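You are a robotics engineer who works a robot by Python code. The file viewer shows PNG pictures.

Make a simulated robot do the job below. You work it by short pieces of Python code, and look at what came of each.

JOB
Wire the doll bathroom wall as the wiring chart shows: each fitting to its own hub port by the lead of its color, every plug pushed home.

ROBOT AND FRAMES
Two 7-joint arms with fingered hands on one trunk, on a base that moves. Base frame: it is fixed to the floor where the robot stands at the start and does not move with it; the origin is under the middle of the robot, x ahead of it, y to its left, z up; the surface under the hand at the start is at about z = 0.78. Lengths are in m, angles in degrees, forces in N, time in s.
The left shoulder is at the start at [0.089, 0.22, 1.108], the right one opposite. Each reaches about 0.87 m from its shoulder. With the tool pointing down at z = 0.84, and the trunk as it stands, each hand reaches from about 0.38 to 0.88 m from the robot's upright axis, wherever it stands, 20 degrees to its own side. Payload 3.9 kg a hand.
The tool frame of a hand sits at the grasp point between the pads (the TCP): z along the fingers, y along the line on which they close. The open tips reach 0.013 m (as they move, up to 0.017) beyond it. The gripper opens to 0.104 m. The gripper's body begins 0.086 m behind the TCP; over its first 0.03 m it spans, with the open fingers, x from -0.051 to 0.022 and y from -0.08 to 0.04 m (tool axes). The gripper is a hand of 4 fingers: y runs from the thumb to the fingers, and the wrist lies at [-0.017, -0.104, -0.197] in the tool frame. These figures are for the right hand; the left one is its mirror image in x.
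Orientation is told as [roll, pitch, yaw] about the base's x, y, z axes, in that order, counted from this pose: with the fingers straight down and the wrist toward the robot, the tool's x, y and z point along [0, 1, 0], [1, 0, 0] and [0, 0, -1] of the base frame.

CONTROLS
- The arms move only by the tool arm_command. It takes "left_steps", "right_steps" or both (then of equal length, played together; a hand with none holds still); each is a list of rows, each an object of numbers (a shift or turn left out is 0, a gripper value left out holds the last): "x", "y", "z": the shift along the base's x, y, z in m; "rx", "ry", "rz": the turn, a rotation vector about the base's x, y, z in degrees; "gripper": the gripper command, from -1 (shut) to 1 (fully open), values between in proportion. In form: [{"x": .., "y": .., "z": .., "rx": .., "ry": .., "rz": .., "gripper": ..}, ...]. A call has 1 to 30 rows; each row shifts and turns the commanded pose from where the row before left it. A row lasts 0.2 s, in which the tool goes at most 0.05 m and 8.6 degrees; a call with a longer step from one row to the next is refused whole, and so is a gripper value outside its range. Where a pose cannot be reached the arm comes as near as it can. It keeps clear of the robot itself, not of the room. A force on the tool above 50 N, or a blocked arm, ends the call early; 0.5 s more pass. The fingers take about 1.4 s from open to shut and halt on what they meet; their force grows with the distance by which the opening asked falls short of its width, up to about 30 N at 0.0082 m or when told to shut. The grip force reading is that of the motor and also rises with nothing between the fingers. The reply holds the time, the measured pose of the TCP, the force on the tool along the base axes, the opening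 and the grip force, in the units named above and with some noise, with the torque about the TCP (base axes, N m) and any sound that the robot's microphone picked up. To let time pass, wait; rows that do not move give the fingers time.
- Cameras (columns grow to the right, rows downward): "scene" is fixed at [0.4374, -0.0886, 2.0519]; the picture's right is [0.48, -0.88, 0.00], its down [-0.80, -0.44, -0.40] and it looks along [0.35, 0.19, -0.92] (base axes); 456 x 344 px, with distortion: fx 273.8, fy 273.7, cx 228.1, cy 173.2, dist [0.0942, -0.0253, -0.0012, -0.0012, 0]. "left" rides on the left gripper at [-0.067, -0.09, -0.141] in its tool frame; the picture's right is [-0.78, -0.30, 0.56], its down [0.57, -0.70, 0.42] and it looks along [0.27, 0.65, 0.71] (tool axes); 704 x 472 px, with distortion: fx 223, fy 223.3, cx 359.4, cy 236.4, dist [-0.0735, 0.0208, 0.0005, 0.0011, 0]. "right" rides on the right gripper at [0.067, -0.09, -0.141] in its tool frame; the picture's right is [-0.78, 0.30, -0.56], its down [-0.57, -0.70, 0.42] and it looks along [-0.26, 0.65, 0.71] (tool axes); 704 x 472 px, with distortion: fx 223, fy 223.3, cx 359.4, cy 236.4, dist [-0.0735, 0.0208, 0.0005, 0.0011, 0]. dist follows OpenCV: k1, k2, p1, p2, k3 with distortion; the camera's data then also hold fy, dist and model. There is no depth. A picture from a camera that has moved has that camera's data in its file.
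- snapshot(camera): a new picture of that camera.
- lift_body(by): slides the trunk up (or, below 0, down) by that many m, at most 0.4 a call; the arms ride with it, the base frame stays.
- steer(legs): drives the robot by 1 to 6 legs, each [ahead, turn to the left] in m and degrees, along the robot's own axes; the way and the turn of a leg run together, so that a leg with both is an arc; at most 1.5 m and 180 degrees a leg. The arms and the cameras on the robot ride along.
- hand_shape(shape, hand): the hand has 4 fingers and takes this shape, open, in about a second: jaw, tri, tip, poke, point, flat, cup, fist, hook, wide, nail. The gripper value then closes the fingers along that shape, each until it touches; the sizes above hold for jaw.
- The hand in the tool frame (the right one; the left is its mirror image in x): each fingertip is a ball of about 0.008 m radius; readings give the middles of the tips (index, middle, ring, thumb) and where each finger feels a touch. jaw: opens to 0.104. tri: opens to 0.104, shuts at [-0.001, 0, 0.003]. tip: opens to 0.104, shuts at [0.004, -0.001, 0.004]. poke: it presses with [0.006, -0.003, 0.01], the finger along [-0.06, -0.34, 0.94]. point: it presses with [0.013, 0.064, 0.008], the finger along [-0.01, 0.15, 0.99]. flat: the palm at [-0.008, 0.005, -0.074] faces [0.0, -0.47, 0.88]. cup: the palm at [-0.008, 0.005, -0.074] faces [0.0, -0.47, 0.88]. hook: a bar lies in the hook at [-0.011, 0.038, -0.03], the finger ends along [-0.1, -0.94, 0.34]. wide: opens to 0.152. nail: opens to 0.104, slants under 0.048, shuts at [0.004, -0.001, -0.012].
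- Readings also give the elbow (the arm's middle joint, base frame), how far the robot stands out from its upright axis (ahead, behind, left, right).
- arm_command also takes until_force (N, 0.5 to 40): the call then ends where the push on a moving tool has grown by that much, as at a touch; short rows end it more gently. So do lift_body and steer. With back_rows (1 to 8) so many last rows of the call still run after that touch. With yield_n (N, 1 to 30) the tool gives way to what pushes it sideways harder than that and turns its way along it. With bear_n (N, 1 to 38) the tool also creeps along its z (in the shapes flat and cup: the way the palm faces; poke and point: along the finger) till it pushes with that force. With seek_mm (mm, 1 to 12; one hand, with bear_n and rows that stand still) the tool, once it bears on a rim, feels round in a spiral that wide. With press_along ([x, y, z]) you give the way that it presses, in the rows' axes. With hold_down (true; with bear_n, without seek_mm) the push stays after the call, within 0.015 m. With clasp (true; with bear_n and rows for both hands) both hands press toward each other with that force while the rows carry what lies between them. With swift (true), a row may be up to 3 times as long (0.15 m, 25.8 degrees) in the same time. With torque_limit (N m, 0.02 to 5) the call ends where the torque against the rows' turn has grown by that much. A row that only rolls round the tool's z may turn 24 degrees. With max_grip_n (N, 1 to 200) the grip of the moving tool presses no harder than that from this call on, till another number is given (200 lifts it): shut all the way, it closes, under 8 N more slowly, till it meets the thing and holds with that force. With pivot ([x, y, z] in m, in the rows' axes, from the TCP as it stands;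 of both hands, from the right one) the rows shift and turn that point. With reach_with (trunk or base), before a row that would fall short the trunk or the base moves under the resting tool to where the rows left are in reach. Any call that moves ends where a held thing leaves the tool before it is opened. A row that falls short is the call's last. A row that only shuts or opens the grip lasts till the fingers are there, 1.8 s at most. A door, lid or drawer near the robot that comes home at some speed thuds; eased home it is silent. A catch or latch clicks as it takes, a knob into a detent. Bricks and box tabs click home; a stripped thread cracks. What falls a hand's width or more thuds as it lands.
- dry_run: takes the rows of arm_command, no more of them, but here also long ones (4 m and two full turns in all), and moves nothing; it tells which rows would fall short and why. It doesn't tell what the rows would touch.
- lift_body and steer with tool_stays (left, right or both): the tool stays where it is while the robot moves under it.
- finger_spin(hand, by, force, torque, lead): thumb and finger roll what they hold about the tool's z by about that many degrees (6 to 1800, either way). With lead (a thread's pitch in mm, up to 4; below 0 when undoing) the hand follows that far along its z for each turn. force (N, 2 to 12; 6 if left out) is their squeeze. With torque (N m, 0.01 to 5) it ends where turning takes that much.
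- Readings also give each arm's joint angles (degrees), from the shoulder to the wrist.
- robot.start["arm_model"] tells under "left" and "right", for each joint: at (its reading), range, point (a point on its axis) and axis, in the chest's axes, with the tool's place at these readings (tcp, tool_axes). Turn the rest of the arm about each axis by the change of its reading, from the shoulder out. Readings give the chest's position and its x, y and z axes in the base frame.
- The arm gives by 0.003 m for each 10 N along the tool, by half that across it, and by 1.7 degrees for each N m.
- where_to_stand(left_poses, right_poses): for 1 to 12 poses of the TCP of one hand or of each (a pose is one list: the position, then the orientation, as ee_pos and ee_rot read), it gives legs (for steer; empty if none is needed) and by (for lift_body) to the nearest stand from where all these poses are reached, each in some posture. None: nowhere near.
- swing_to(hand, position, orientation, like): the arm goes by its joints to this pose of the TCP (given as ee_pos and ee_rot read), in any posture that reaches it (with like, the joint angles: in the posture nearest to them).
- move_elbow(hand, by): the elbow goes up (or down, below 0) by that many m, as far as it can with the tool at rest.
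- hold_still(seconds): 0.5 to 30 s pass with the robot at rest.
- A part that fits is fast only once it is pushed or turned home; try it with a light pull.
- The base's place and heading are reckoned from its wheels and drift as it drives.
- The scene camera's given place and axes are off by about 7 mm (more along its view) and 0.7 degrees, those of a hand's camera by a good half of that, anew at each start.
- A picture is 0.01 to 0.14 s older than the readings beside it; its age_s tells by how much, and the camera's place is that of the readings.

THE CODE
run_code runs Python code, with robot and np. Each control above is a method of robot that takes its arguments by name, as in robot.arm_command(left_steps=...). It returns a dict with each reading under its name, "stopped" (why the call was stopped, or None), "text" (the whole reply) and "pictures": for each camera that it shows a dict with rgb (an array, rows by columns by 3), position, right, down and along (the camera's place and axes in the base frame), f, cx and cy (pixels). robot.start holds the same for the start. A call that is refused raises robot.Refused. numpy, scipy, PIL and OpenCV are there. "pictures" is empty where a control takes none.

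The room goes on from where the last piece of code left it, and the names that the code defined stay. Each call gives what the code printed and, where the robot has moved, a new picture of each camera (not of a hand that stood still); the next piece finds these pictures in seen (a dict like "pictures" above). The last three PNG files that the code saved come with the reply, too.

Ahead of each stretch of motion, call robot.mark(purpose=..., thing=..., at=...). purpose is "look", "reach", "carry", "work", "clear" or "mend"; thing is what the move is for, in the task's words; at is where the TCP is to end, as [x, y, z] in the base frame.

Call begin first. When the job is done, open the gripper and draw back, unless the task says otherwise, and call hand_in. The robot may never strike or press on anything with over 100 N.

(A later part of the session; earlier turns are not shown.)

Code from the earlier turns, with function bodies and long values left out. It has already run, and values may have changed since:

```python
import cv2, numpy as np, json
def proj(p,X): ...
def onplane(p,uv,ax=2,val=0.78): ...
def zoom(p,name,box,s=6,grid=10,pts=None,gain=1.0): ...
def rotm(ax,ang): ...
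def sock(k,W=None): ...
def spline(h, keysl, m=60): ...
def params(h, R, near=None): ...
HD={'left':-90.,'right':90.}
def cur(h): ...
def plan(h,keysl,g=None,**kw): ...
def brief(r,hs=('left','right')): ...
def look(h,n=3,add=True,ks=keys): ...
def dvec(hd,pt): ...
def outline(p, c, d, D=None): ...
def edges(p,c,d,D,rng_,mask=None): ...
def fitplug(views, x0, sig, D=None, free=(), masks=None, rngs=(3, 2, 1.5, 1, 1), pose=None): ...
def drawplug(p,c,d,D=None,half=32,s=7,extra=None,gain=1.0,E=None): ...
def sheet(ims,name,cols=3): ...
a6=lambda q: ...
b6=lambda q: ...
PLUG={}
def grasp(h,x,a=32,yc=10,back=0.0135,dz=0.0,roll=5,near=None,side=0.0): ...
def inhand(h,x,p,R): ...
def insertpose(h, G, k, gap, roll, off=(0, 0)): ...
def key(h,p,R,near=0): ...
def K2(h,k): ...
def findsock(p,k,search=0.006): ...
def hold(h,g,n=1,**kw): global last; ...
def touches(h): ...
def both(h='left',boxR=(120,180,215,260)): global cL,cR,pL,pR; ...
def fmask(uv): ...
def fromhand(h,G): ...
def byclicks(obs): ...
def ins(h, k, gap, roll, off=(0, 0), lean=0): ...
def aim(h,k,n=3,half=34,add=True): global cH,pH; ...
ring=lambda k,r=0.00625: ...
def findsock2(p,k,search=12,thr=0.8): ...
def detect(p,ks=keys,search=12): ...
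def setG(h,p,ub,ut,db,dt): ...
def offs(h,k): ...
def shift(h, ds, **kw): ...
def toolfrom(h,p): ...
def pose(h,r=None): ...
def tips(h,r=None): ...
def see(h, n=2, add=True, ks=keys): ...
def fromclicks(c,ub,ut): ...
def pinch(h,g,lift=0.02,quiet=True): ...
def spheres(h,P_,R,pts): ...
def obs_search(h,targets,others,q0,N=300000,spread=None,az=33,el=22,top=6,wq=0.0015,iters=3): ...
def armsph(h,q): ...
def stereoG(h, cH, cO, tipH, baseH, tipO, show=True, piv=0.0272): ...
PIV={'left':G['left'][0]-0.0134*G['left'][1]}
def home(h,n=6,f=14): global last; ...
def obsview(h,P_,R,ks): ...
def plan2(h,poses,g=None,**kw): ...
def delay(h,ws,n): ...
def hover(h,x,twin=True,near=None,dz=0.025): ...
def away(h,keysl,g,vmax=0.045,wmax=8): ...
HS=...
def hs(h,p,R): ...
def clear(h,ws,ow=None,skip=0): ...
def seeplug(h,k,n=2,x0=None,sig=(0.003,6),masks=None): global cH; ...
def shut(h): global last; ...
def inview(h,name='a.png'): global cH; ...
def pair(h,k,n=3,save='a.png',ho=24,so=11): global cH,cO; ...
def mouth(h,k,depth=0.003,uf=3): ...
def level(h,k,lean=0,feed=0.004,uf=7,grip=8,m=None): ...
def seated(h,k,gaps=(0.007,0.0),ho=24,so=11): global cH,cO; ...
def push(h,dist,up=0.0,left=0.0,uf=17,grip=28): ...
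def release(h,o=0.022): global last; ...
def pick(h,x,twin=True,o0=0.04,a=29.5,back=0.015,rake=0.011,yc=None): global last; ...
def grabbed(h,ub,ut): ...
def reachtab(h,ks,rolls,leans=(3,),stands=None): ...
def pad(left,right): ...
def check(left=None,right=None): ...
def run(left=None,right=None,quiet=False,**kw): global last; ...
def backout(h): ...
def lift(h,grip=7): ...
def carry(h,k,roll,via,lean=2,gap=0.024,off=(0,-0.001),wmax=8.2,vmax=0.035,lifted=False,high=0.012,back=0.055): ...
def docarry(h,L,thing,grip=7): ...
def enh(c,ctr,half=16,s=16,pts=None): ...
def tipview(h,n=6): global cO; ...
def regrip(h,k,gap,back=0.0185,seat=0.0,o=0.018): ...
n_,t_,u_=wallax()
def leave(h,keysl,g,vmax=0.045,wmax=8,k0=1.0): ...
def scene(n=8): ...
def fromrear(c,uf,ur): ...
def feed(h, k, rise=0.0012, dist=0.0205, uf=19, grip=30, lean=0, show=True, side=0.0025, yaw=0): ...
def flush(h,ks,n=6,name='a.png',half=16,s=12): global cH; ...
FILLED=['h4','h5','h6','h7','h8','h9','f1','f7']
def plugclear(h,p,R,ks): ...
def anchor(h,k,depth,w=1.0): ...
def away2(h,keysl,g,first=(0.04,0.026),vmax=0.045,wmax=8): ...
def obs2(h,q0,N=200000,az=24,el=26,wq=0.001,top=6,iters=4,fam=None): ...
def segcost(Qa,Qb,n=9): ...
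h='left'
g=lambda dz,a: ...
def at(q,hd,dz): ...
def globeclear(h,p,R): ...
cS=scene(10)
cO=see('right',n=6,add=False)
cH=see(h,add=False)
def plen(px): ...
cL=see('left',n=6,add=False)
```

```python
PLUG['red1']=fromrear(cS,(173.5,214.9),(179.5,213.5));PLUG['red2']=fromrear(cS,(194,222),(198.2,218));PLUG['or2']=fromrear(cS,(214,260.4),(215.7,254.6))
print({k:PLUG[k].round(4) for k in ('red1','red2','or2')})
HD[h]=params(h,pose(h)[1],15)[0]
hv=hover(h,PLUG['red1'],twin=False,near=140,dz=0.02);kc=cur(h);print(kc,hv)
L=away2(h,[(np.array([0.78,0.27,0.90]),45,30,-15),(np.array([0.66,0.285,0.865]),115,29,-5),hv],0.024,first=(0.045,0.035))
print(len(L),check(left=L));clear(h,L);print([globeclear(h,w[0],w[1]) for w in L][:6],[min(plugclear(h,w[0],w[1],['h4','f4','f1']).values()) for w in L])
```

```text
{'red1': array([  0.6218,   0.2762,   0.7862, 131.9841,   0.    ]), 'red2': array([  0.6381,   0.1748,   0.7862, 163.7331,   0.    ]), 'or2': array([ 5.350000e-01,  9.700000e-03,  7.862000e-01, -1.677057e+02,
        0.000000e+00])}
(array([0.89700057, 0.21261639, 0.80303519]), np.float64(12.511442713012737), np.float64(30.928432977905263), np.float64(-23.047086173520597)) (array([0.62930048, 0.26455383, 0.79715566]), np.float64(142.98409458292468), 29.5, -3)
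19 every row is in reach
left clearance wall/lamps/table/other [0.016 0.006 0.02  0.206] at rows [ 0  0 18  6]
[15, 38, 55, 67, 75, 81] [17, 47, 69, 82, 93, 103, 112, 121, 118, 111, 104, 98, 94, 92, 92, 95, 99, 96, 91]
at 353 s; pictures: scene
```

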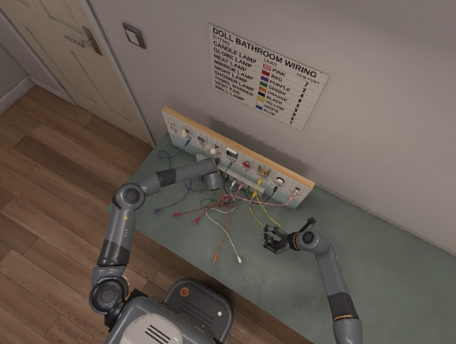

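```python
robot.mark(purpose='reach',thing='red lead plug',at=[float(v) for v in hv[0]])
r=run(left=L)
def hoverview(h,k,name='a.png'):
    global cH
    cH=see(h,n=4,add=False);zoom(cH,name,(315,245,405,315),10,gain=1.4,grid=5,pts=proj(cH,PLUG[k][:3]))
hoverview(h,'red1')
```

```text
t 357.6 stopped None
["left joints allow a turn about the tool's z of: [260.0, -80.0]"]
left {'ee_pos': [0.6295, 0.2649, 0.7983], 'ee_rot': [-29.6, 3.2, -126.7], 'ft_force': [-0.8, 0.4, 0.8], 'wrist_torque': [-0.01, -0.05, 0.02], 'opening': 0.0246, 'grip_force': 0.0, 'fingertips': [[-0.0087, 0.0183, -0.0123], [0.0114, -0.0035, -0.046], [0.0305, -0.0069, -0.054], [0.0002, -0.0217, -0.0126]], 'joint angles': [78.2, 62.8, -105.1, 74.4, -48.1, 93.0, 78.8], 'elbow': [0.5023, 0.4128, 1.1181]}
chest [0.194, -0.0006, 1.0988] [0.1965, -0.0004, 0.0]
at 358 s; pictures: scene, left, a.png
```

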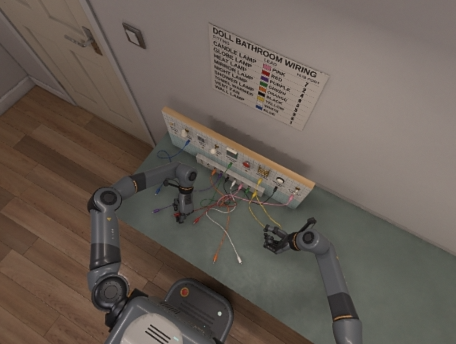

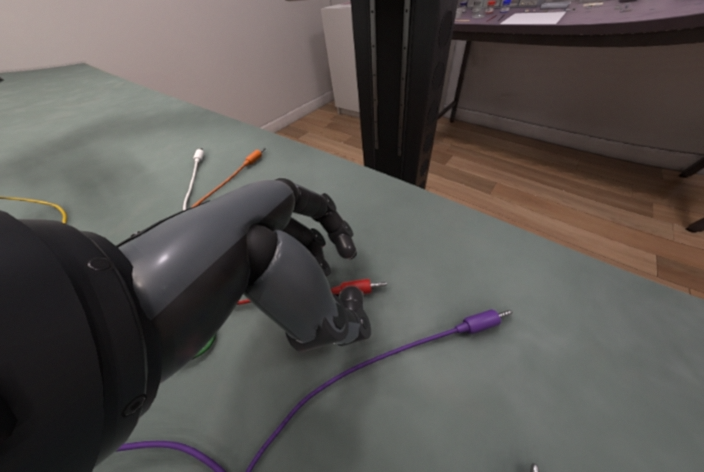

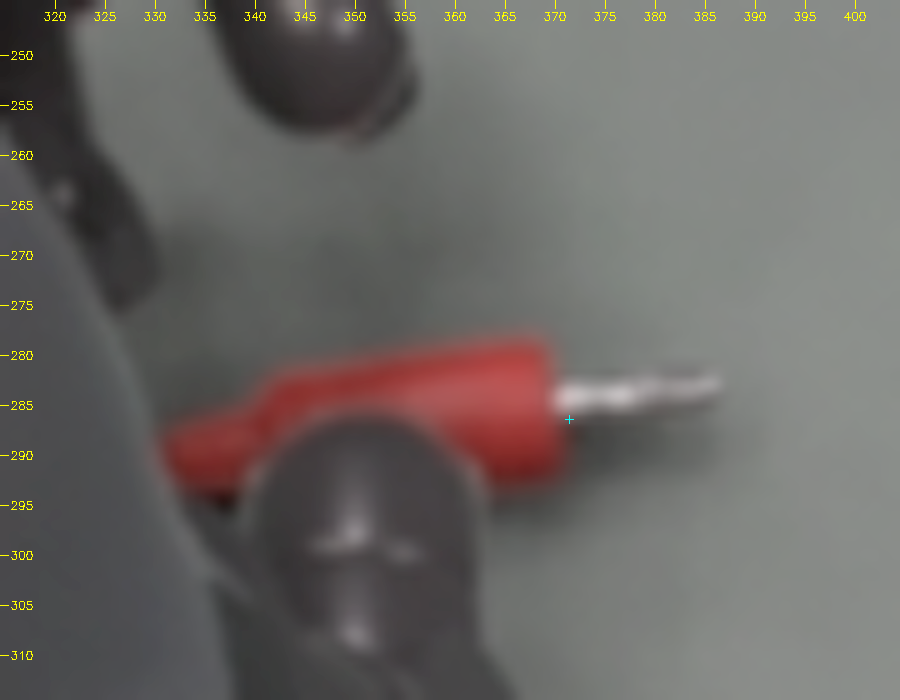

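```python
x=fromclicks(cH,(370.0,285.0),(386.8,282.8));print(x.round(4));PLUG['red1']=x
xp,D,sd,E=fitplug([cH],np.array(PLUG['pur2']),[0.004,0.004,0.0001,6,0.1],rngs=(4,3,2,1.5,1,1));print(xp.round(4));PLUG['pur2']=xp
if pick(h,x,twin=False,back=0.0165): shut(h)
inview(h)
```

```text
[  0.6213   0.2744   0.7862 131.4632   0.    ]
[ 5.912000e-01  3.669000e-01  7.862000e-01  1.403689e+02 -3.820000e-02]
None 0.0248
tips [[0.6179, 0.2475, 0.7902], [0.6475, 0.2748, 0.7888]]
touch 2 [0.6513 0.214  0.7807]
touch 3 [0.6458 0.2697 0.7803]
tips [[0.6179, 0.2476, 0.7901], [0.6475, 0.2744, 0.79]]
touch 2 [0.6514 0.2142 0.78  ]
touch 3 [0.6476 0.2707 0.7802]
t 361.2 stopped None
["left joints allow a turn about the tool's z of: [260.0, -80.0]"]
left {'ee_pos': [0.6308, 0.2624, 0.7776], 'ee_rot': [-29.8, 3.2, -128.0], 'ft_force': [-0.6, 1.9, 1.9], 'wrist_torque': [-0.02, -0.03, 0.03], 'opening': 0.0055, 'grip_force': 4.7, 'fingertips': [[-0.0075, 0.0072, -0.0127], [0.0117, -0.0029, -0.0485], [0.0302, -0.007, -0.0558], [-0.0013, -0.0143, -0.0134]], 'touch': [[-0.0064, 0.002, -0.01], None, None, [0.0006, -0.0083, -0.0103]], 'joint angles': [76.5, 60.2, -105.5, 72.0, -48.9, 92.1, 77.3], 'elbow': [0.5047, 0.4048, 1.1036]}
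chest [0.1939, -0.0006, 1.0988] [0.1965, -0.0004, 0.0]
tips [[0.6257, 0.2562, 0.7919], [0.6435, 0.2697, 0.7907]]
touch 0 [0.6287 0.2607 0.7893]
touch 3 [0.64   0.2651 0.7867]
at 361 s; pictures: scene, left, a.png
```

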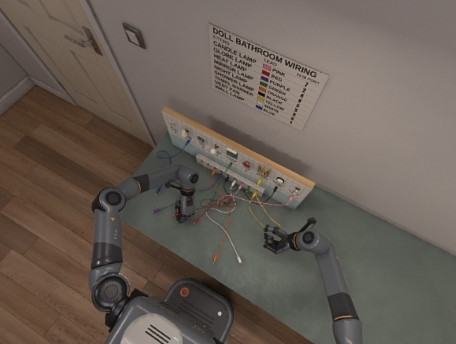

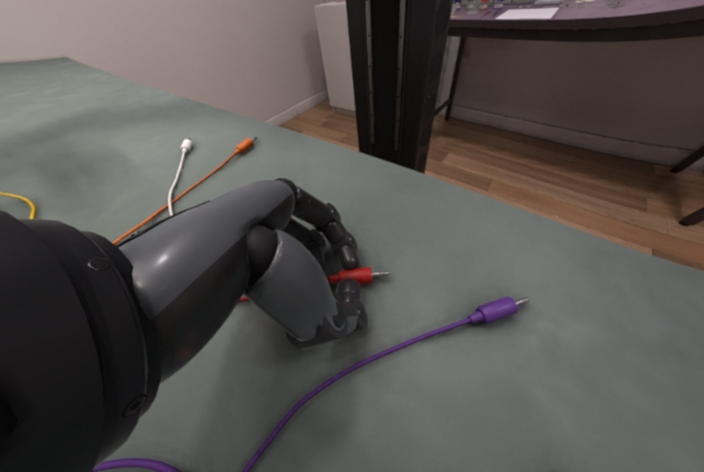

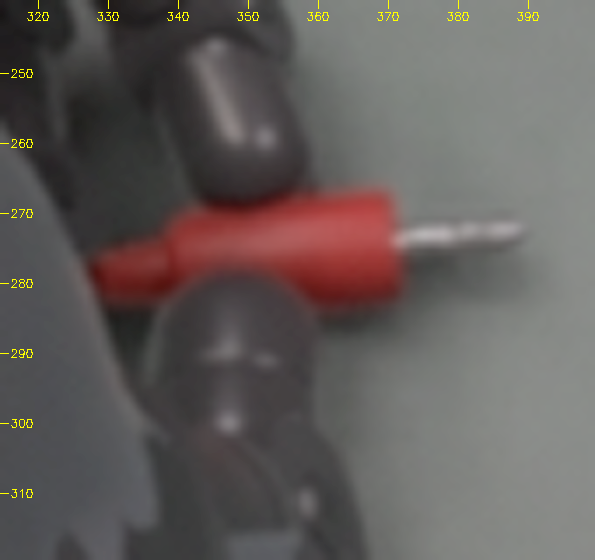

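```python
grabbed(h,(371.1,274.2),(389.7,272.4))
def hubtab(h,k,nb,rolls):
  for roll in rolls:
    for gap,lean,dz in ((0.011,2,-0.004),(-0.003,3,0.002),(-0.003,7,0.002)):
        p,R=ins(h,k,gap,roll,lean=lean if gap>0 else 0)
        if gap<0:
            pv=p+R@PIV[h];hu=-R[:,2]-n_*(-R[:,2]@n_);hu/=np.linalg.norm(hu);Q=rotm(np.cross(hu,n_),-np.radians(lean));R=Q@R;p=pv-R@PIV[h]
        p=p+[0,0,dz];cc=hs(h,p,R)[-1]-sock('f3');print(roll,gap,lean,'globe',globeclear(h,p,R),plugclear(h,p,R,nb),'table',round(((hs(h,p,R)[:,2]-HS[:,3]).min()-0.78)*1e3),'cam from wall',round(-cc@n_*1e3),'lat',round(cc@t_*1e3))
hubtab(h,'h2',['h3'],(28,31,34))
```

```text
a_eff 30.4 skew 14.0 [-0.0161 -0.0058 -0.001 ]
28 0.011 2 globe 7 {'h3': 3} table 10 cam from wall 47 lat 25
28 -0.003 3 globe -1 {'h3': 10} table 17 cam from wall 35 lat 25
28 -0.003 7 globe 3 {'h3': 10} table 16 cam from wall 47 lat 25
31 0.011 2 globe 14 {'h3': 5} table 8 cam from wall 47 lat 34
31 -0.003 3 globe 8 {'h3': 12} table 15 cam from wall 35 lat 35
31 -0.003 7 globe 11 {'h3': 12} table 14 cam from wall 47 lat 34
34 0.011 2 globe 22 {'h3': 7} table 6 cam from wall 47 lat 44
34 -0.003 3 globe 17 {'h3': 13} table 13 cam from wall 35 lat 45
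34 -0.003 7 globe 20 {'h3': 13} table 12 cam from wall 47 lat 44
at 361 s; pictures: none, as the robot has not moved
```

```python
L=carry(h,'h2',32,[(np.array([0.69,0.265,0.875]),100,29,-10),(np.array([0.775,0.255,0.88]),45,29,-24)],lean=2,off=(0,0),high=0.03,back=0.04,vmax=0.03)
print([globeclear(h,w[0],w[1]) for w in L][-6:],[min(plugclear(h,w[0],w[1],['h3','f4','f1']).values()) for w in L][-6:])
r=docarry(h,L,'red lead plug to hub port 2')
pair(h,'h2');tipview(h);print(proj(cO,[sock('h2'),sock('h1')]))
```

```text
22 every row is in reach
left clearance wall/lamps/table/other [0.026 0.009 0.011 0.204] at rows [21 21 21 12]
left clearance wall/lamps/table/other [0.001 0.002 0.01  0.292] at rows [0 0 0 0]
lens at home [0.893 0.257 0.982]
[87, 77, 63, 44, 27, 21] [90, 77, 62, 40, 18, 12]
t 366.1 stopped None
["left joints allow a turn about the tool's z of: [70.0, -360.0]"]
left {'ee_pos': [0.871, 0.2496, 0.8018], 'ee_rot': [-24.1, 31.3, 103.1], 'ft_force': [0.4, 1.1, 0.4], 'wrist_torque': [0.0, 0.03, 0.01], 'opening': 0.0033, 'grip_force': 3.1, 'fingertips': [[-0.0086, 0.0063, -0.0117], [0.011, -0.0024, -0.0569], [0.0299, -0.0054, -0.0643], [-0.0005, -0.0142, -0.0131]], 'touch': [[-0.0039, 0.0014, -0.0071], None, None, [-0.0033, -0.0079, -0.0076]], 'joint angles': [85.4, 60.5, -100.8, 74.8, -95.1, 59.1, -26.9], 'elbow': [0.5149, 0.3926, 1.1478]}
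chest [0.1946, -0.0, 1.1009] [0.1965, -0.0004, 0.0]
left sockets {'f2': np.float64(0.0), 'h1': np.float64(0.2), 'h2': np.float64(0.2)} shift mm [ 0.5 -0.6 -0.7]
tip minus socket (in, left, up) mm [-10.   -1.3  -1.9] heading-wall -0.1 pitch 1.9
predicted own base/tip [[371.1, 274.2], [389.3, 272.4]] other tip [[167.9 312.2]]
[[161.09715834 313.01944581]
 [161.79287755 321.73566208]]
at 366 s; pictures: scene, left, a.png, b.png
```

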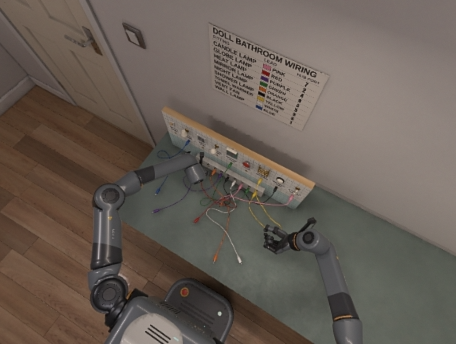

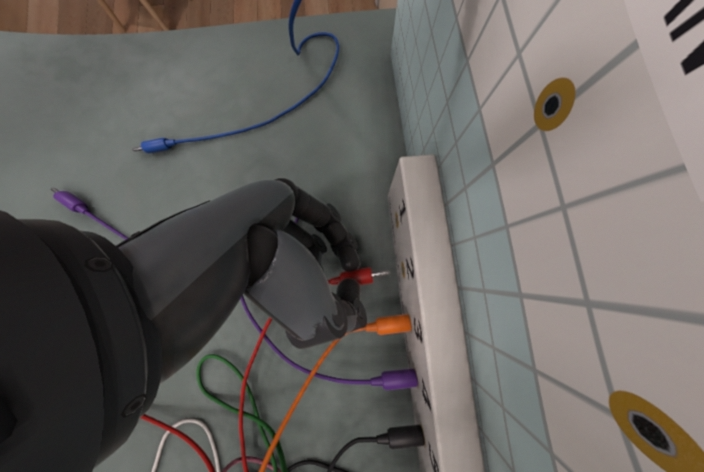

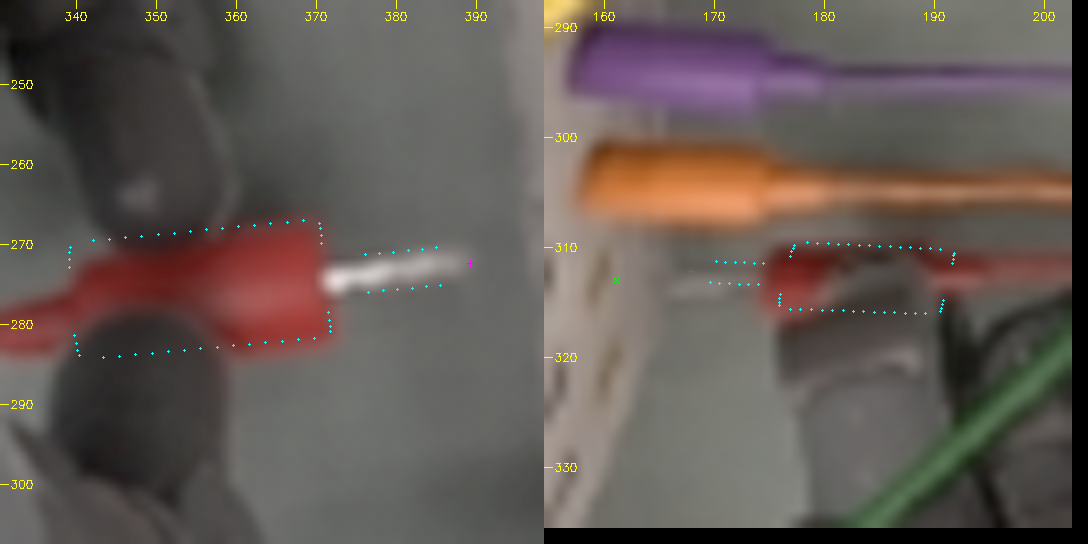

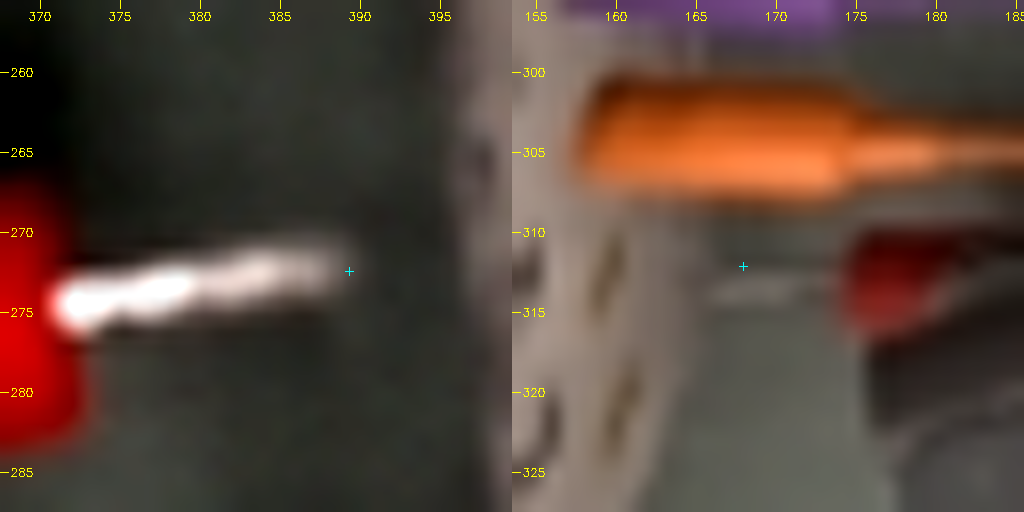

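```python
stereoG(h,cH,cO,(389.4,272.1),(371,274.5),(167.5,313.9),show=False)
robot.mark(purpose='work',thing='red plug into hub port 2',at=[float(v) for v in pose(h)[0]+0.024*n_])
r=mouth(h,'h2')
pair(h,'h2');print(globeclear(h,*pose(h)))
```

```text
resid [array([ 0., -0.]), array([ 0., -0.])] pinch to tip 0.0302 a_eff 26.3 skew 14.2
tip minus socket (in, left, up) mm [-10.3  -1.1   1.4] heading-wall 1.8 pitch 5.5
t 367.4 stopped None
["left joints allow a turn about the tool's z of: [70.0, -360.0]"]
left {'ee_pos': [0.8842, 0.2508, 0.7995], 'ee_rot': [-24.2, 31.3, 103.1], 'ft_force': [-1.4, -0.4, 1.3], 'wrist_torque': [0.0, -0.06, 0.0], 'opening': 0.0035, 'grip_force': 2.5, 'fingertips': [[-0.0086, 0.0063, -0.0117], [0.0107, -0.0031, -0.0529], [0.029, -0.0057, -0.061], [-0.0005, -0.0142, -0.0131]], 'touch': [[-0.0044, 0.0024, -0.0056], None, None, [-0.0024, -0.0087, -0.0064]], 'joint angles': [84.7, 58.3, -100.2, 70.7, -94.2, 59.1, -28.9], 'elbow': [0.5205, 0.3874, 1.1447]}
chest [0.1944, -0.0, 1.1009] [0.1965, -0.0004, 0.0]
left sockets {'f2': np.float64(0.0), 'h1': np.float64(0.2), 'h2': np.float64(0.2)} shift mm [0.  0.3 0.9]
tip minus socket (in, left, up) mm [ 2.1 -0.2  0.1] heading-wall 1.9 pitch 5.4
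predicted own base/tip [[370.9, 274.5], [389.4, 272.1]] other tip [[159.5 312.8]]
15
at 367 s; pictures: scene, left, a.png
```

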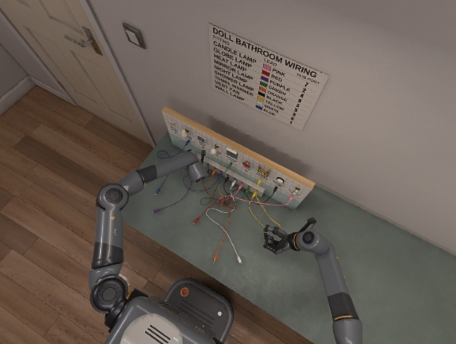

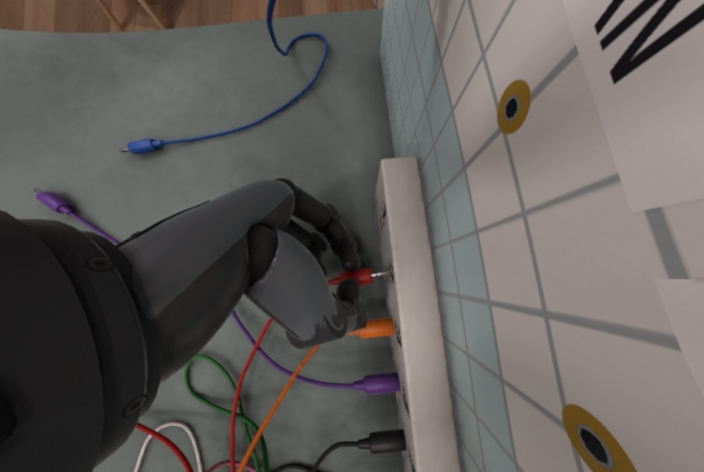

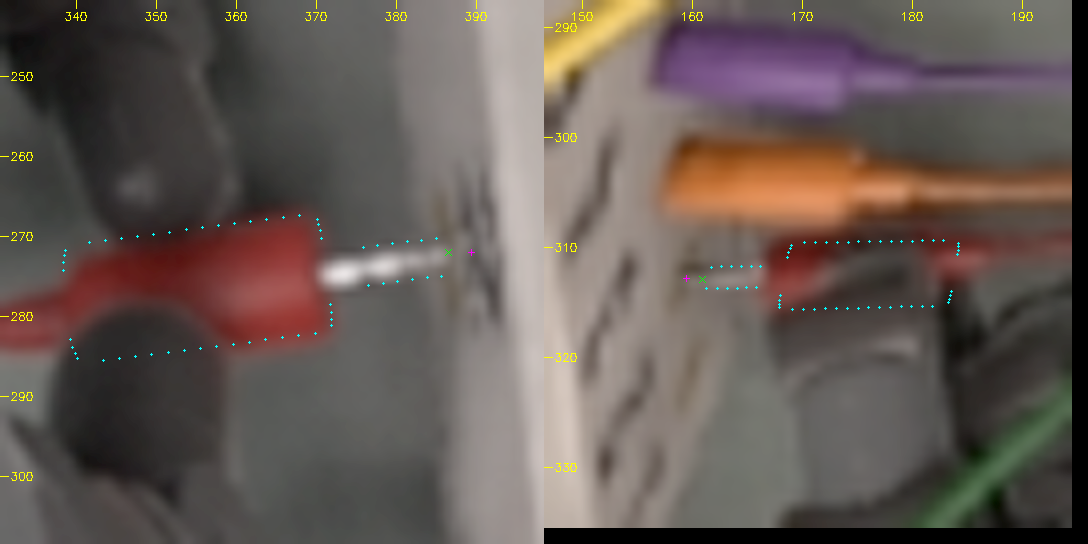

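```python
r=feed(h,'h2',lean=4,dist=0.0225,uf=21,rise=0.0008)
print(globeclear(h,*pose(h)))
```

```text
angle 5.8 off [0.  0.4 3.4]
left clearance wall/lamps/table/other [-0.001 -0.001  0.012  0.285] at rows [0 0 0 0]
t 369.6 stopped None
["left joints allow a turn about the tool's z of: [70.0, -360.0]", 'heard: snap']
left {'ee_pos': [0.899, 0.2517, 0.804], 'ee_rot': [-27.6, 32.4, 103.4], 'ft_force': [-13.7, 2.2, -1.4], 'wrist_torque': [-0.01, 0.0, 0.08], 'opening': 0.0013, 'grip_force': 30.2, 'fingertips': [[-0.0075, 0.0064, -0.0093], [0.0115, -0.0022, -0.0581], [0.0297, -0.0052, -0.0637], [0.0026, -0.0117, -0.0138]], 'touch': [[-0.004, 0.003, -0.0049], None, None, [0.0, -0.0069, -0.0066]], 'joint angles': [85.6, 56.4, -101.7, 68.2, -94.4, 56.6, -26.1], 'elbow': [0.5249, 0.378, 1.1417]}
chest [0.1929, 0.0003, 1.1007] [0.1964, -0.0004, 0.1]
tips [[0.8986, 0.2636, 0.8105], [0.8915, 0.2458, 0.8196]]
touch 0 [0.8989 0.2577 0.8076]
touch 3 [0.8966 0.2484 0.8126]
left sockets {'f2': np.float64(0.0)} shift mm [-0.2  0.3  0.2]
right sockets {'f3': np.float64(0.2), 'f5': np.float64(0.2)} shift mm [ 0.2 -1.   0.8]
pinch minus socket [-13.5   0.2   2.1]
13
at 370 s; pictures: scene, left, a.png
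```

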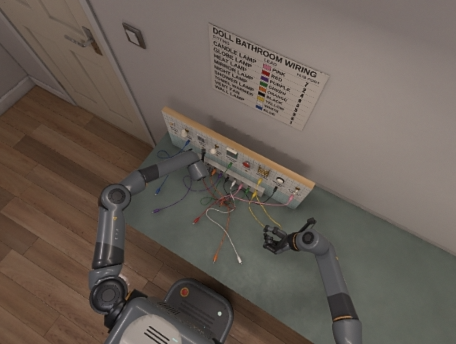

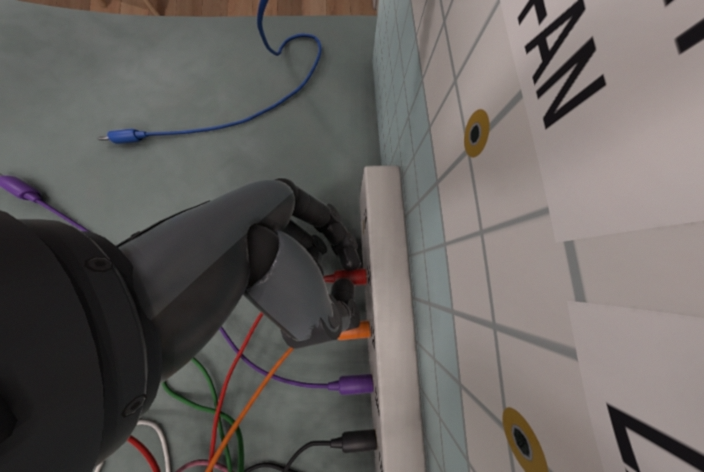

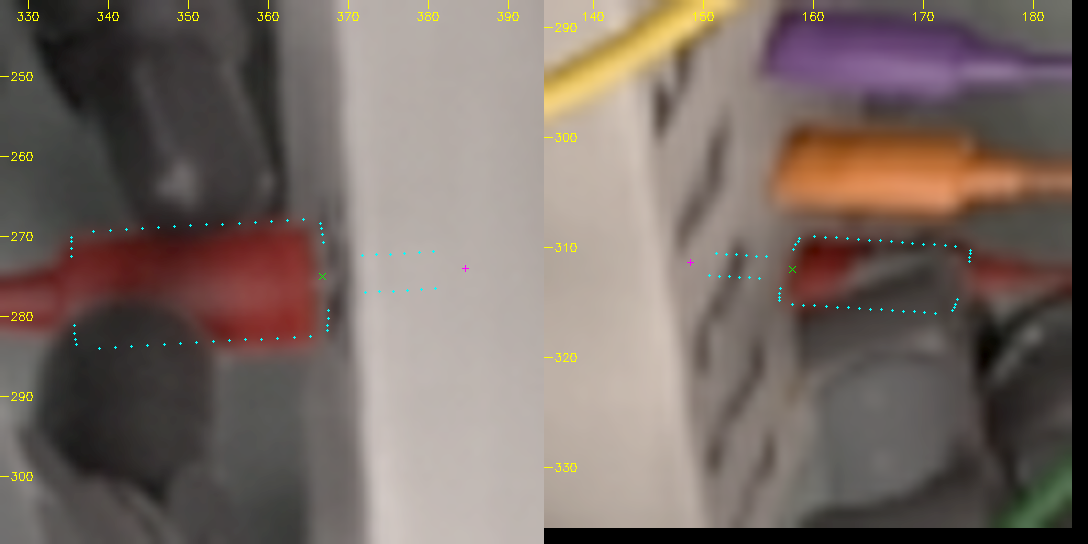

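```python
flush(h,('h2','h3','h4','h5'),name='a.png',half=16,s=12)
```

```text
left sockets {'f2': np.float64(0.0)} shift mm [-0.2  0.3  0.2]
at 370 s; pictures: a.png
```

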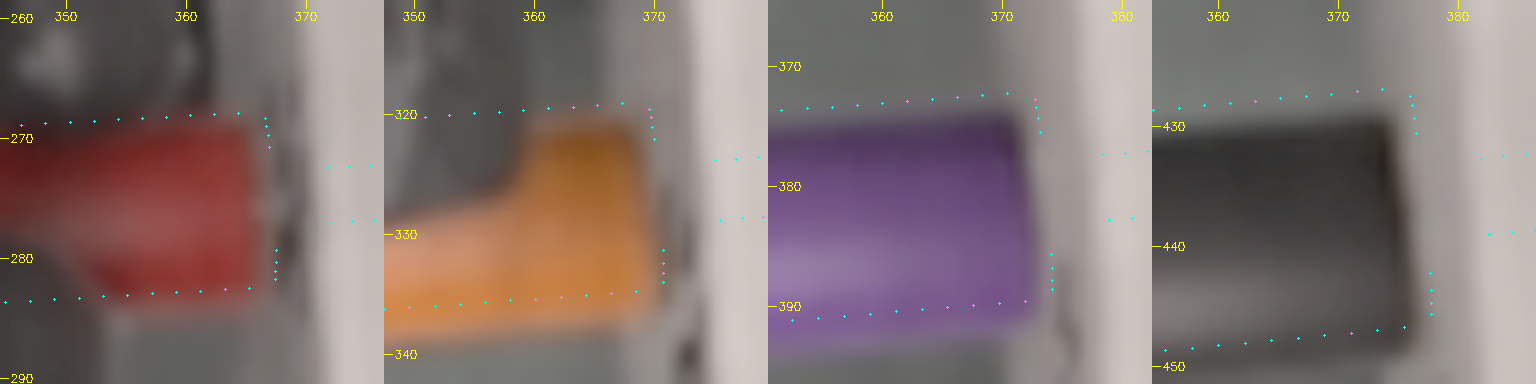

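```python
robot.mark(purpose='clear',thing='red plug in hub port 2',at=[float(v) for v in pose(h)[0]])
release(h);FILLED.append('h2')
cH=see(h,n=3,add=False)
xb,D,sd,E=fitplug([cH],np.array(PLUG['blue2']),[0.004,0.004,0.0001,6,0.1],rngs=(4,3,2,1.5,1,1));print(xb.round(4));PLUG['blue2']=xb
hv=hover(h,PLUG['blue2'],twin=False,near=190,dz=0.02);kc=cur(h);print(kc,hv)
L=away2(h,[(np.array([0.76,0.31,0.90]),50,30,-18),(np.array([0.655,0.37,0.87]),130,29,-6),(hv[0]+[-0.015,0,0.025],182,29.5,-3),hv],0.024,first=(0.045,0.035))
print(len(L),check(left=L));clear(h,L);clear(h,L,skip=4);print([globeclear(h,w[0],w[1]) for w in L][:6],[min(plugclear(h,w[0],w[1],['h3','f4','f1']).values()) for w in L])
```

```text
None 0.023 [-0.4, -0.1, 0.5] None []
left sockets {'f2': np.float64(0.2), 'f3': np.float64(0.2), 'h1': np.float64(0.7), 'h3': np.float64(0.8)} shift mm [-0.4 -0.4 -1. ]
[ 6.737000e-01  4.095000e-01  7.862000e-01 -1.783023e+02 -1.410000e-02]
(array([0.89913643, 0.24972255, 0.80456885]), np.float64(12.944019655982613), np.float64(27.91746156424887), np.float64(-32.5184417117119)) (array([0.68749029, 0.40775141, 0.79715566]), np.float64(192.69774851152334), 29.5, -3)
25 every row is in reach
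left clearance wall/lamps/table/other [0.017 0.013 0.02  0.258] at rows [ 0  0 24  6]
left clearance wall/lamps/table/other [0.072 0.029 0.02  0.258] at rows [16 16 24  6]
[23, 52, 72, 87, 99, 107] [23, 52, 75, 93, 109, 121, 123, 124, 127, 130, 132, 132, 135, 120, 103, 88, 77, 71, 71, 76, 87, 101, 117, 125, 126]
at 371 s; pictures: scene, left
```

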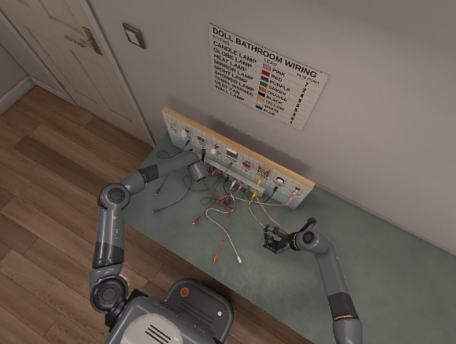

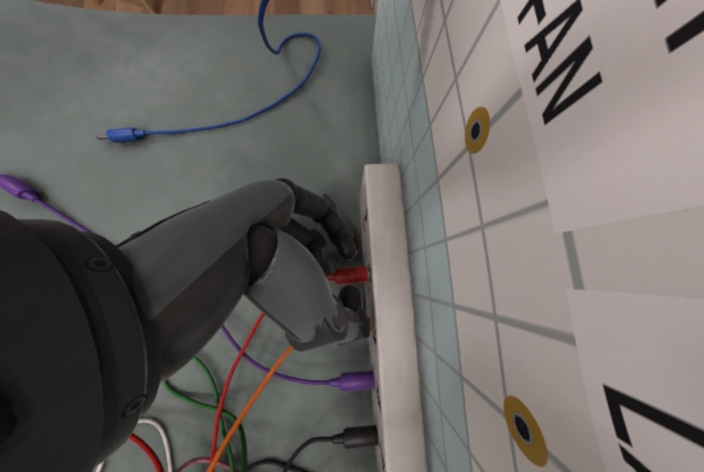

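```python
robot.mark(purpose='reach',thing='blue lead, free plug',at=[float(v) for v in hv[0]])
r=run(left=L)
hoverview(h,'blue2')
```

```text
t 376.6 stopped None
["left joints allow a turn about the tool's z of: [20.0, -70.0]"]
left {'ee_pos': [0.688, 0.4073, 0.7966], 'ee_rot': [-30.1, 2.9, -77.5], 'ft_force': [0.6, -0.2, 0.4], 'wrist_torque': [-0.02, 0.01, -0.01], 'opening': 0.0244, 'grip_force': 0.0, 'fingertips': [[-0.0085, 0.0187, -0.0109], [0.0121, -0.004, -0.0458], [0.0303, -0.0064, -0.0535], [-0.0003, -0.0207, -0.0129]], 'joint angles': [65.7, 69.4, -102.8, 45.5, -26.6, 93.0, 87.1], 'elbow': [0.4645, 0.4484, 1.0906]}
chest [0.1951, -0.0002, 1.0973] [0.1965, -0.0004, 0.0]
left sockets {'f3': np.float64(0.1), 'h1': np.float64(0.1)} shift mm [-0.2 -0.   0. ]
at 377 s; pictures: scene, left, a.png
```

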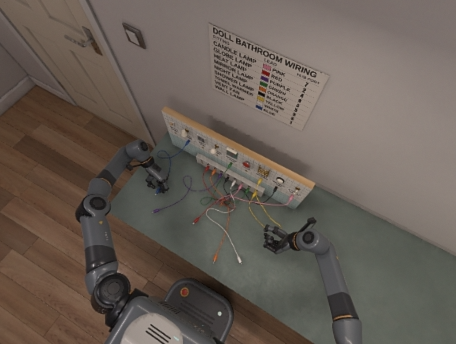

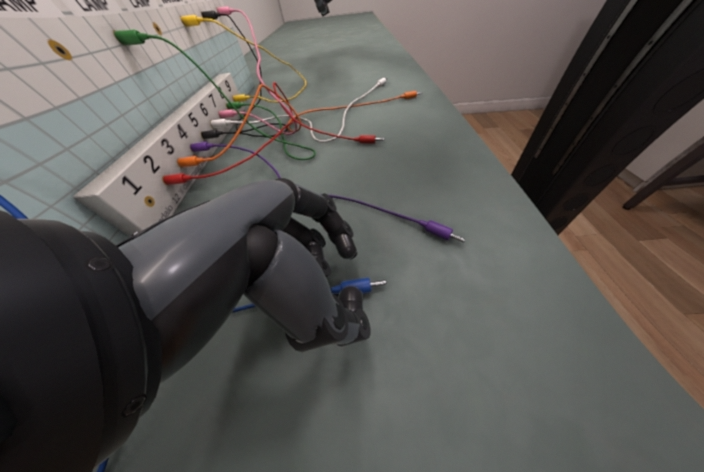

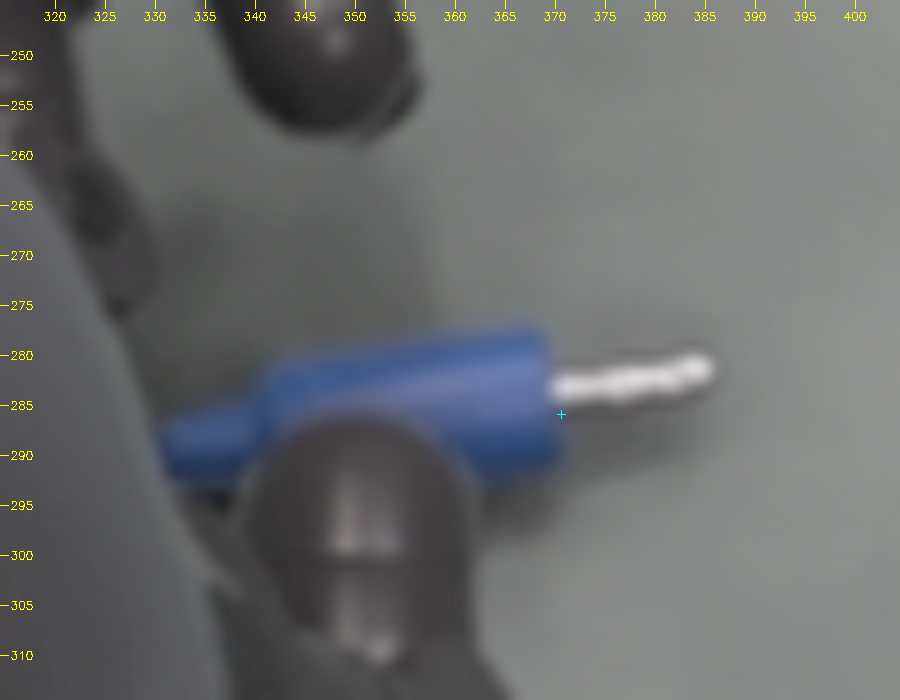

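```python
cW=cH;zoom(cW,'b.png',(150,50,430,200),5,gain=1.4)
x=fromclicks(cH,(369.6,283.8),(386.2,281.4));print(x.round(4));PLUG['blue2']=x
if pick(h,x,twin=False,back=0.0165): shut(h)
inview(h)
```

```text
[   0.6744    0.4075    0.7862 -178.177     0.    ]
None 0.0245
tips [[0.6927, 0.386, 0.7892], [0.6921, 0.4263, 0.7891]]
touch 3 [0.6952 0.4218 0.7795]
tips [[0.693, 0.3858, 0.7887], [0.6918, 0.4264, 0.789]]
touch 3 [0.6938 0.4225 0.7803]
t 380.0 stopped None
["left joints allow a turn about the tool's z of: [20.0, -70.0]"]
left {'ee_pos': [0.6905, 0.4059, 0.7762], 'ee_rot': [-29.4, 3.1, -77.4], 'ft_force': [-0.7, 0.0, 2.4], 'wrist_torque': [0.01, -0.01, 0.0], 'opening': 0.0075, 'grip_force': 5.0, 'fingertips': [[-0.0081, 0.0079, -0.0128], [0.0113, -0.0039, -0.0477], [0.0296, -0.0063, -0.056], [-0.0008, -0.0154, -0.0141]], 'touch': [[-0.0058, 0.0018, -0.0115], None, None, [0.0018, -0.009, -0.01]], 'joint angles': [63.8, 66.8, -102.7, 42.6, -26.1, 91.9, 85.5], 'elbow': [0.4648, 0.4403, 1.0745]}
chest [0.1947, -0.0003, 1.0972] [0.1965, -0.0004, 0.0]
tips [[0.6916, 0.3972, 0.7909], [0.6934, 0.4216, 0.7897]]
touch 0 [0.6916 0.4036 0.789 ]
touch 3 [0.695  0.4157 0.7845]
left sockets {'h1': np.float64(0.0)} shift mm [0.1 0.4 0.2]
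at 380 s; pictures: scene, left, b.png, a.png
```

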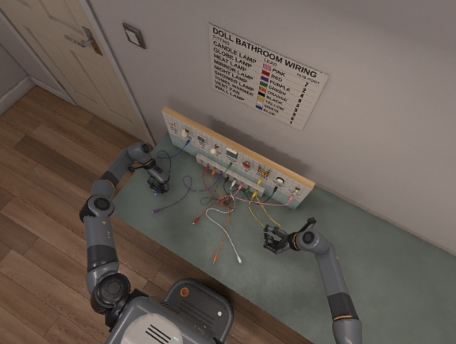

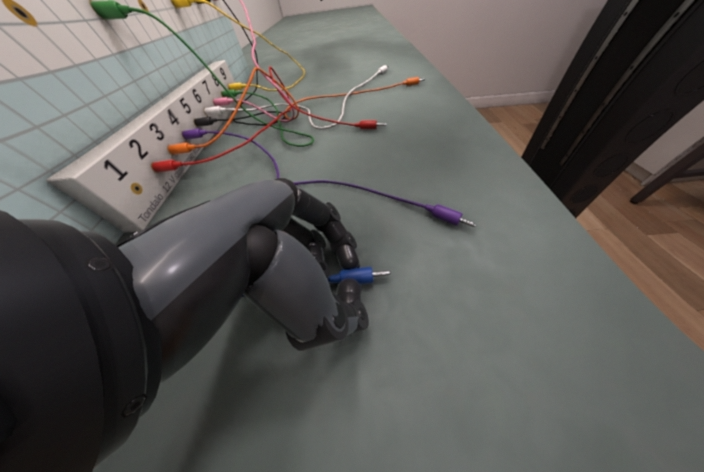

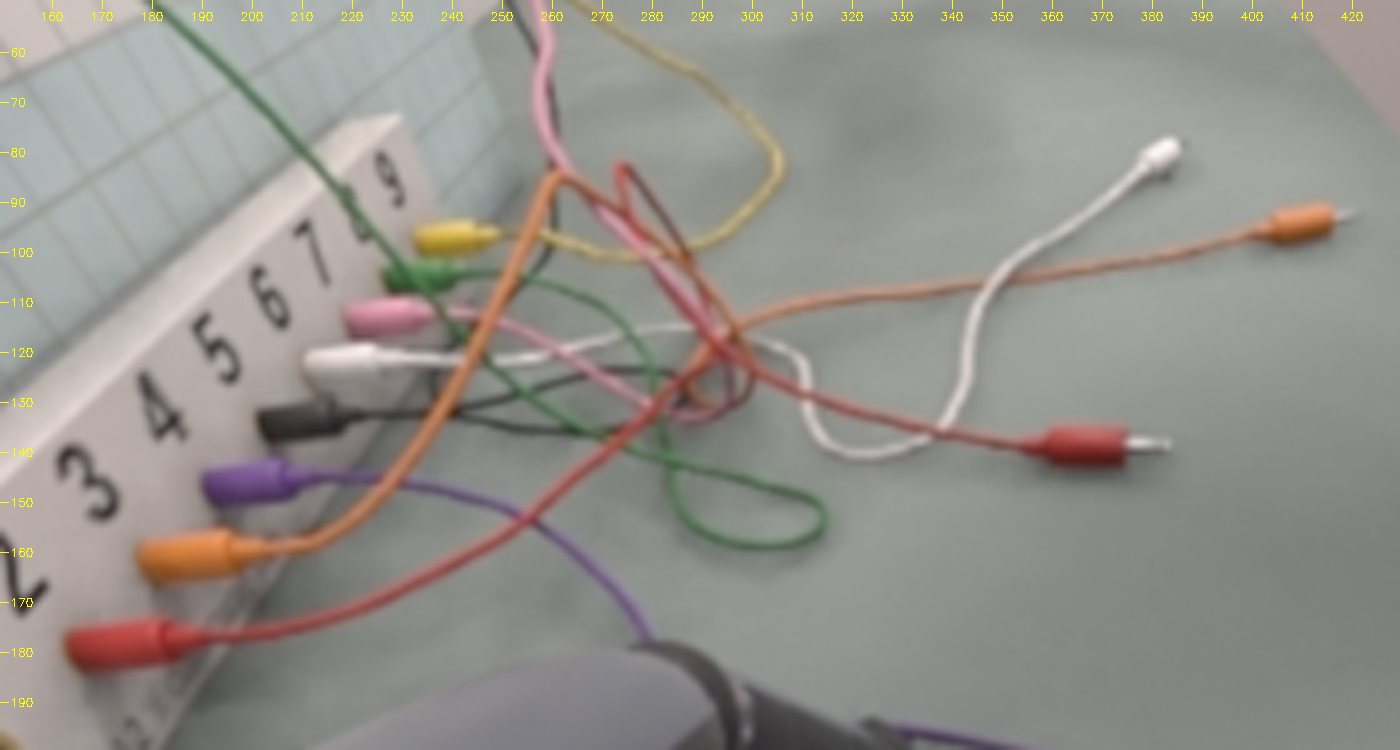

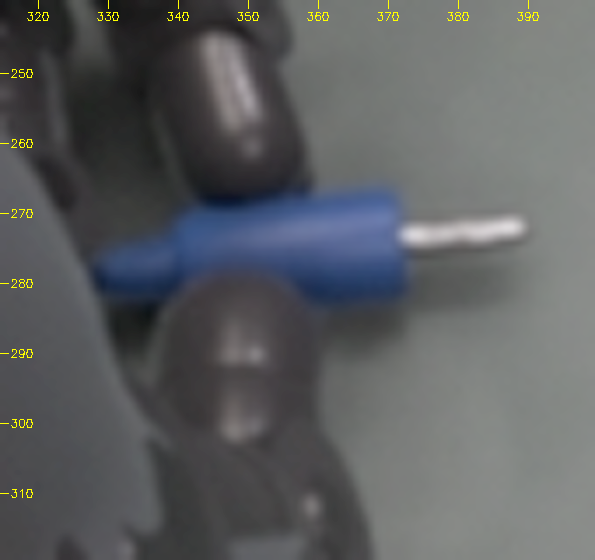

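```python
import inspect
print(h, cur(h) if callable(cur) else cur)
```

```text
left (array([0.6898217 , 0.40663926, 0.77588549]), np.float64(192.56948950839543), np.float64(29.343249964695385), np.float64(-3.035800600582149))
at 380 s; pictures: none, as the robot has not moved
```

```python
grabbed(h,(371.7,273.9),(390,272.0))
L=carry(h,'h1',28,[((0.655,0.37,0.87),130,29,-6),((0.76,0.30,0.89),50,29,-20)],lean=2,off=(0,0),high=0.03,back=0.04)
for p,R,g in L: print(p.round(3), np.round(key(h,p,R,90)[1:],0))
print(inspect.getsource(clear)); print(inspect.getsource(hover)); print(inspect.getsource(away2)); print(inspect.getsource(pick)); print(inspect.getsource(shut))
c=scene(); 
from PIL import Image
print(type(c))
```

```text
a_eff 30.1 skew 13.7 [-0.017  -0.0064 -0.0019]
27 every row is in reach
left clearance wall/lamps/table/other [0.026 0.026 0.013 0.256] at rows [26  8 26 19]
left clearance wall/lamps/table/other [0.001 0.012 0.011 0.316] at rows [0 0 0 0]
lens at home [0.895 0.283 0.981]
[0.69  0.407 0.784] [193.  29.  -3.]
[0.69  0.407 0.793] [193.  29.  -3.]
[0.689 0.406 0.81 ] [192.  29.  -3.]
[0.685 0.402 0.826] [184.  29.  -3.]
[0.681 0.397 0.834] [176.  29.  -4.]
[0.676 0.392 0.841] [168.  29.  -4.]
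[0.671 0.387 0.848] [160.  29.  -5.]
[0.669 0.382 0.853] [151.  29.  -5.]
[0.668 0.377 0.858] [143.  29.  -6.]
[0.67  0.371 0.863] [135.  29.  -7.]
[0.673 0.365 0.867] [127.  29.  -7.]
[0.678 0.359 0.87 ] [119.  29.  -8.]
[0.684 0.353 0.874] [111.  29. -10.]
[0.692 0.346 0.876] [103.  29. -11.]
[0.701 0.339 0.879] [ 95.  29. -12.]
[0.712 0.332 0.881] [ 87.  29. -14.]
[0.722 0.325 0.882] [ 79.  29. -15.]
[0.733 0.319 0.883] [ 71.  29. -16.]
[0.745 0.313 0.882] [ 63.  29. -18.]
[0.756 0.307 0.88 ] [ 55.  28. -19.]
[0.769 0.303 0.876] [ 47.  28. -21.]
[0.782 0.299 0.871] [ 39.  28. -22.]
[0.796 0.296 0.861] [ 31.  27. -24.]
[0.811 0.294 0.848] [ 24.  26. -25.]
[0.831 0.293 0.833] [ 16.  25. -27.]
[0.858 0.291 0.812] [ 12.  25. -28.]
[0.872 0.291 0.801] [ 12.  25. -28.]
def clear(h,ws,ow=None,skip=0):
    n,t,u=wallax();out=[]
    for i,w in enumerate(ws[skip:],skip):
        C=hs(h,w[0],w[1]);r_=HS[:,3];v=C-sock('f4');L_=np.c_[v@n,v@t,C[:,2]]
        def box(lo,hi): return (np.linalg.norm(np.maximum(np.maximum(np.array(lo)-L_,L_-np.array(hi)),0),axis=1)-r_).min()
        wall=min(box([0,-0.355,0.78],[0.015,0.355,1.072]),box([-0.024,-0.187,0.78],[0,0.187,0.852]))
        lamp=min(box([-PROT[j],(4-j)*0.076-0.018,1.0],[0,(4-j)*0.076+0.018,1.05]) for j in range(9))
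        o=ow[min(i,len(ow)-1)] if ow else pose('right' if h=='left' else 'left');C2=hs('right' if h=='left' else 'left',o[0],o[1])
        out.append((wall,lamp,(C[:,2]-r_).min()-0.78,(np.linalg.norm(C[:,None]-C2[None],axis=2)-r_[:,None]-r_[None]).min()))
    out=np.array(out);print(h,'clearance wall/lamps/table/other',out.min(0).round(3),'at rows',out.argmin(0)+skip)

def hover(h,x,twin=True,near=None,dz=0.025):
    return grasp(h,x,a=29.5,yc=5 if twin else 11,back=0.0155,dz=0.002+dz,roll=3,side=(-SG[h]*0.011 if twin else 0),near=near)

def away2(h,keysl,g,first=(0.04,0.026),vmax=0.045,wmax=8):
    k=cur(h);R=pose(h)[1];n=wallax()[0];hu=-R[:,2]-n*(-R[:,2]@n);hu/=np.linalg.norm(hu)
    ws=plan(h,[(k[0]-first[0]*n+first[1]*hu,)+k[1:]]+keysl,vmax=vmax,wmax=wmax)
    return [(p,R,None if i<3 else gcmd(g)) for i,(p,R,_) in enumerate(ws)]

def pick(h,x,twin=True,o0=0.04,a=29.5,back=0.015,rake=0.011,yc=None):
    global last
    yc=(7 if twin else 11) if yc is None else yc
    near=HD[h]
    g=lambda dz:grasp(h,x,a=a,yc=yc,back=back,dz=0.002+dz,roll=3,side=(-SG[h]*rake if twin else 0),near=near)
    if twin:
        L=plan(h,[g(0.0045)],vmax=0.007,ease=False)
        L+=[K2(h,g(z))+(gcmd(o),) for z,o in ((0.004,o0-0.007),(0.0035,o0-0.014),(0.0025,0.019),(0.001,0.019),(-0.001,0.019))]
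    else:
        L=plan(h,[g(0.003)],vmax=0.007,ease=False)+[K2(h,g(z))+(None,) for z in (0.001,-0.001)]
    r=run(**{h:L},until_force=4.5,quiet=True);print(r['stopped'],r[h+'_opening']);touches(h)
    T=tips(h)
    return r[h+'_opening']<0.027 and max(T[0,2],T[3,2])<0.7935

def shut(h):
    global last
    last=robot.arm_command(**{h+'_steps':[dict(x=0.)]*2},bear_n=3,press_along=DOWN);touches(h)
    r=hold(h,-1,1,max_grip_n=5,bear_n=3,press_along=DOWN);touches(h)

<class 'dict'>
at 380 s; pictures: scene
```

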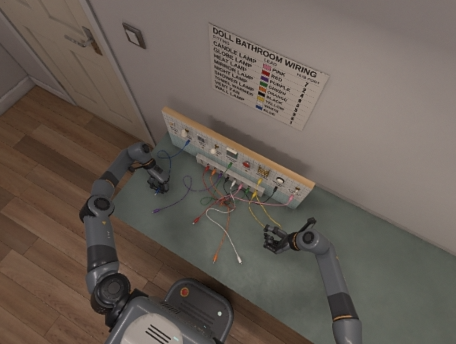

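```python
r=docarry(h,L,'blue lead plug to hub port 1')
pair(h,'h1'); tipview(h)
```

```text
t 385.9 stopped None
["left joints allow a turn about the tool's z of: [70.0, -360.0]"]
left {'ee_pos': [0.8726, 0.2901, 0.8014], 'ee_rot': [-24.8, 27.8, 102.4], 'ft_force': [0.1, 0.3, -0.4], 'wrist_torque': [0.03, -0.03, 0.0], 'opening': 0.0037, 'grip_force': 3.3, 'fingertips': [[-0.0079, 0.0077, -0.0106], [0.0107, -0.0033, -0.0568], [0.0299, -0.0041, -0.0639], [-0.0009, -0.0143, -0.013]], 'touch': [[-0.0052, 0.0023, -0.0084], None, None, [-0.0035, -0.0093, -0.0104]], 'joint angles': [85.3, 62.9, -101.4, 73.8, -96.7, 59.8, -30.2], 'elbow': [0.5076, 0.4045, 1.147]}
chest [0.1946, 0.0001, 1.0961] [0.1965, -0.0004, 0.0]
left sockets {'f2': np.float64(0.0), 'h1': np.float64(0.1)} shift mm [ 0.7 -0.1 -0.7]
right sockets {'f2': np.float64(0.2), 'f3': np.float64(0.2), 'f5': np.float64(0.3)} shift mm [ 0.3 -0.6  1.7]
tip minus socket (in, left, up) mm [-9.7 -0.1 -0.9] heading-wall -0.0 pitch 1.9
predicted own base/tip [[371.7, 273.9], [390.0, 272.0]] other tip [[166.4 321.5]]
right sockets {'f2': np.float64(0.2), 'f3': np.float64(0.2), 'f5': np.float64(0.3)} shift mm [ 0.3 -0.6  1.7]
at 386 s; pictures: scene, left, a.png, b.png
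```

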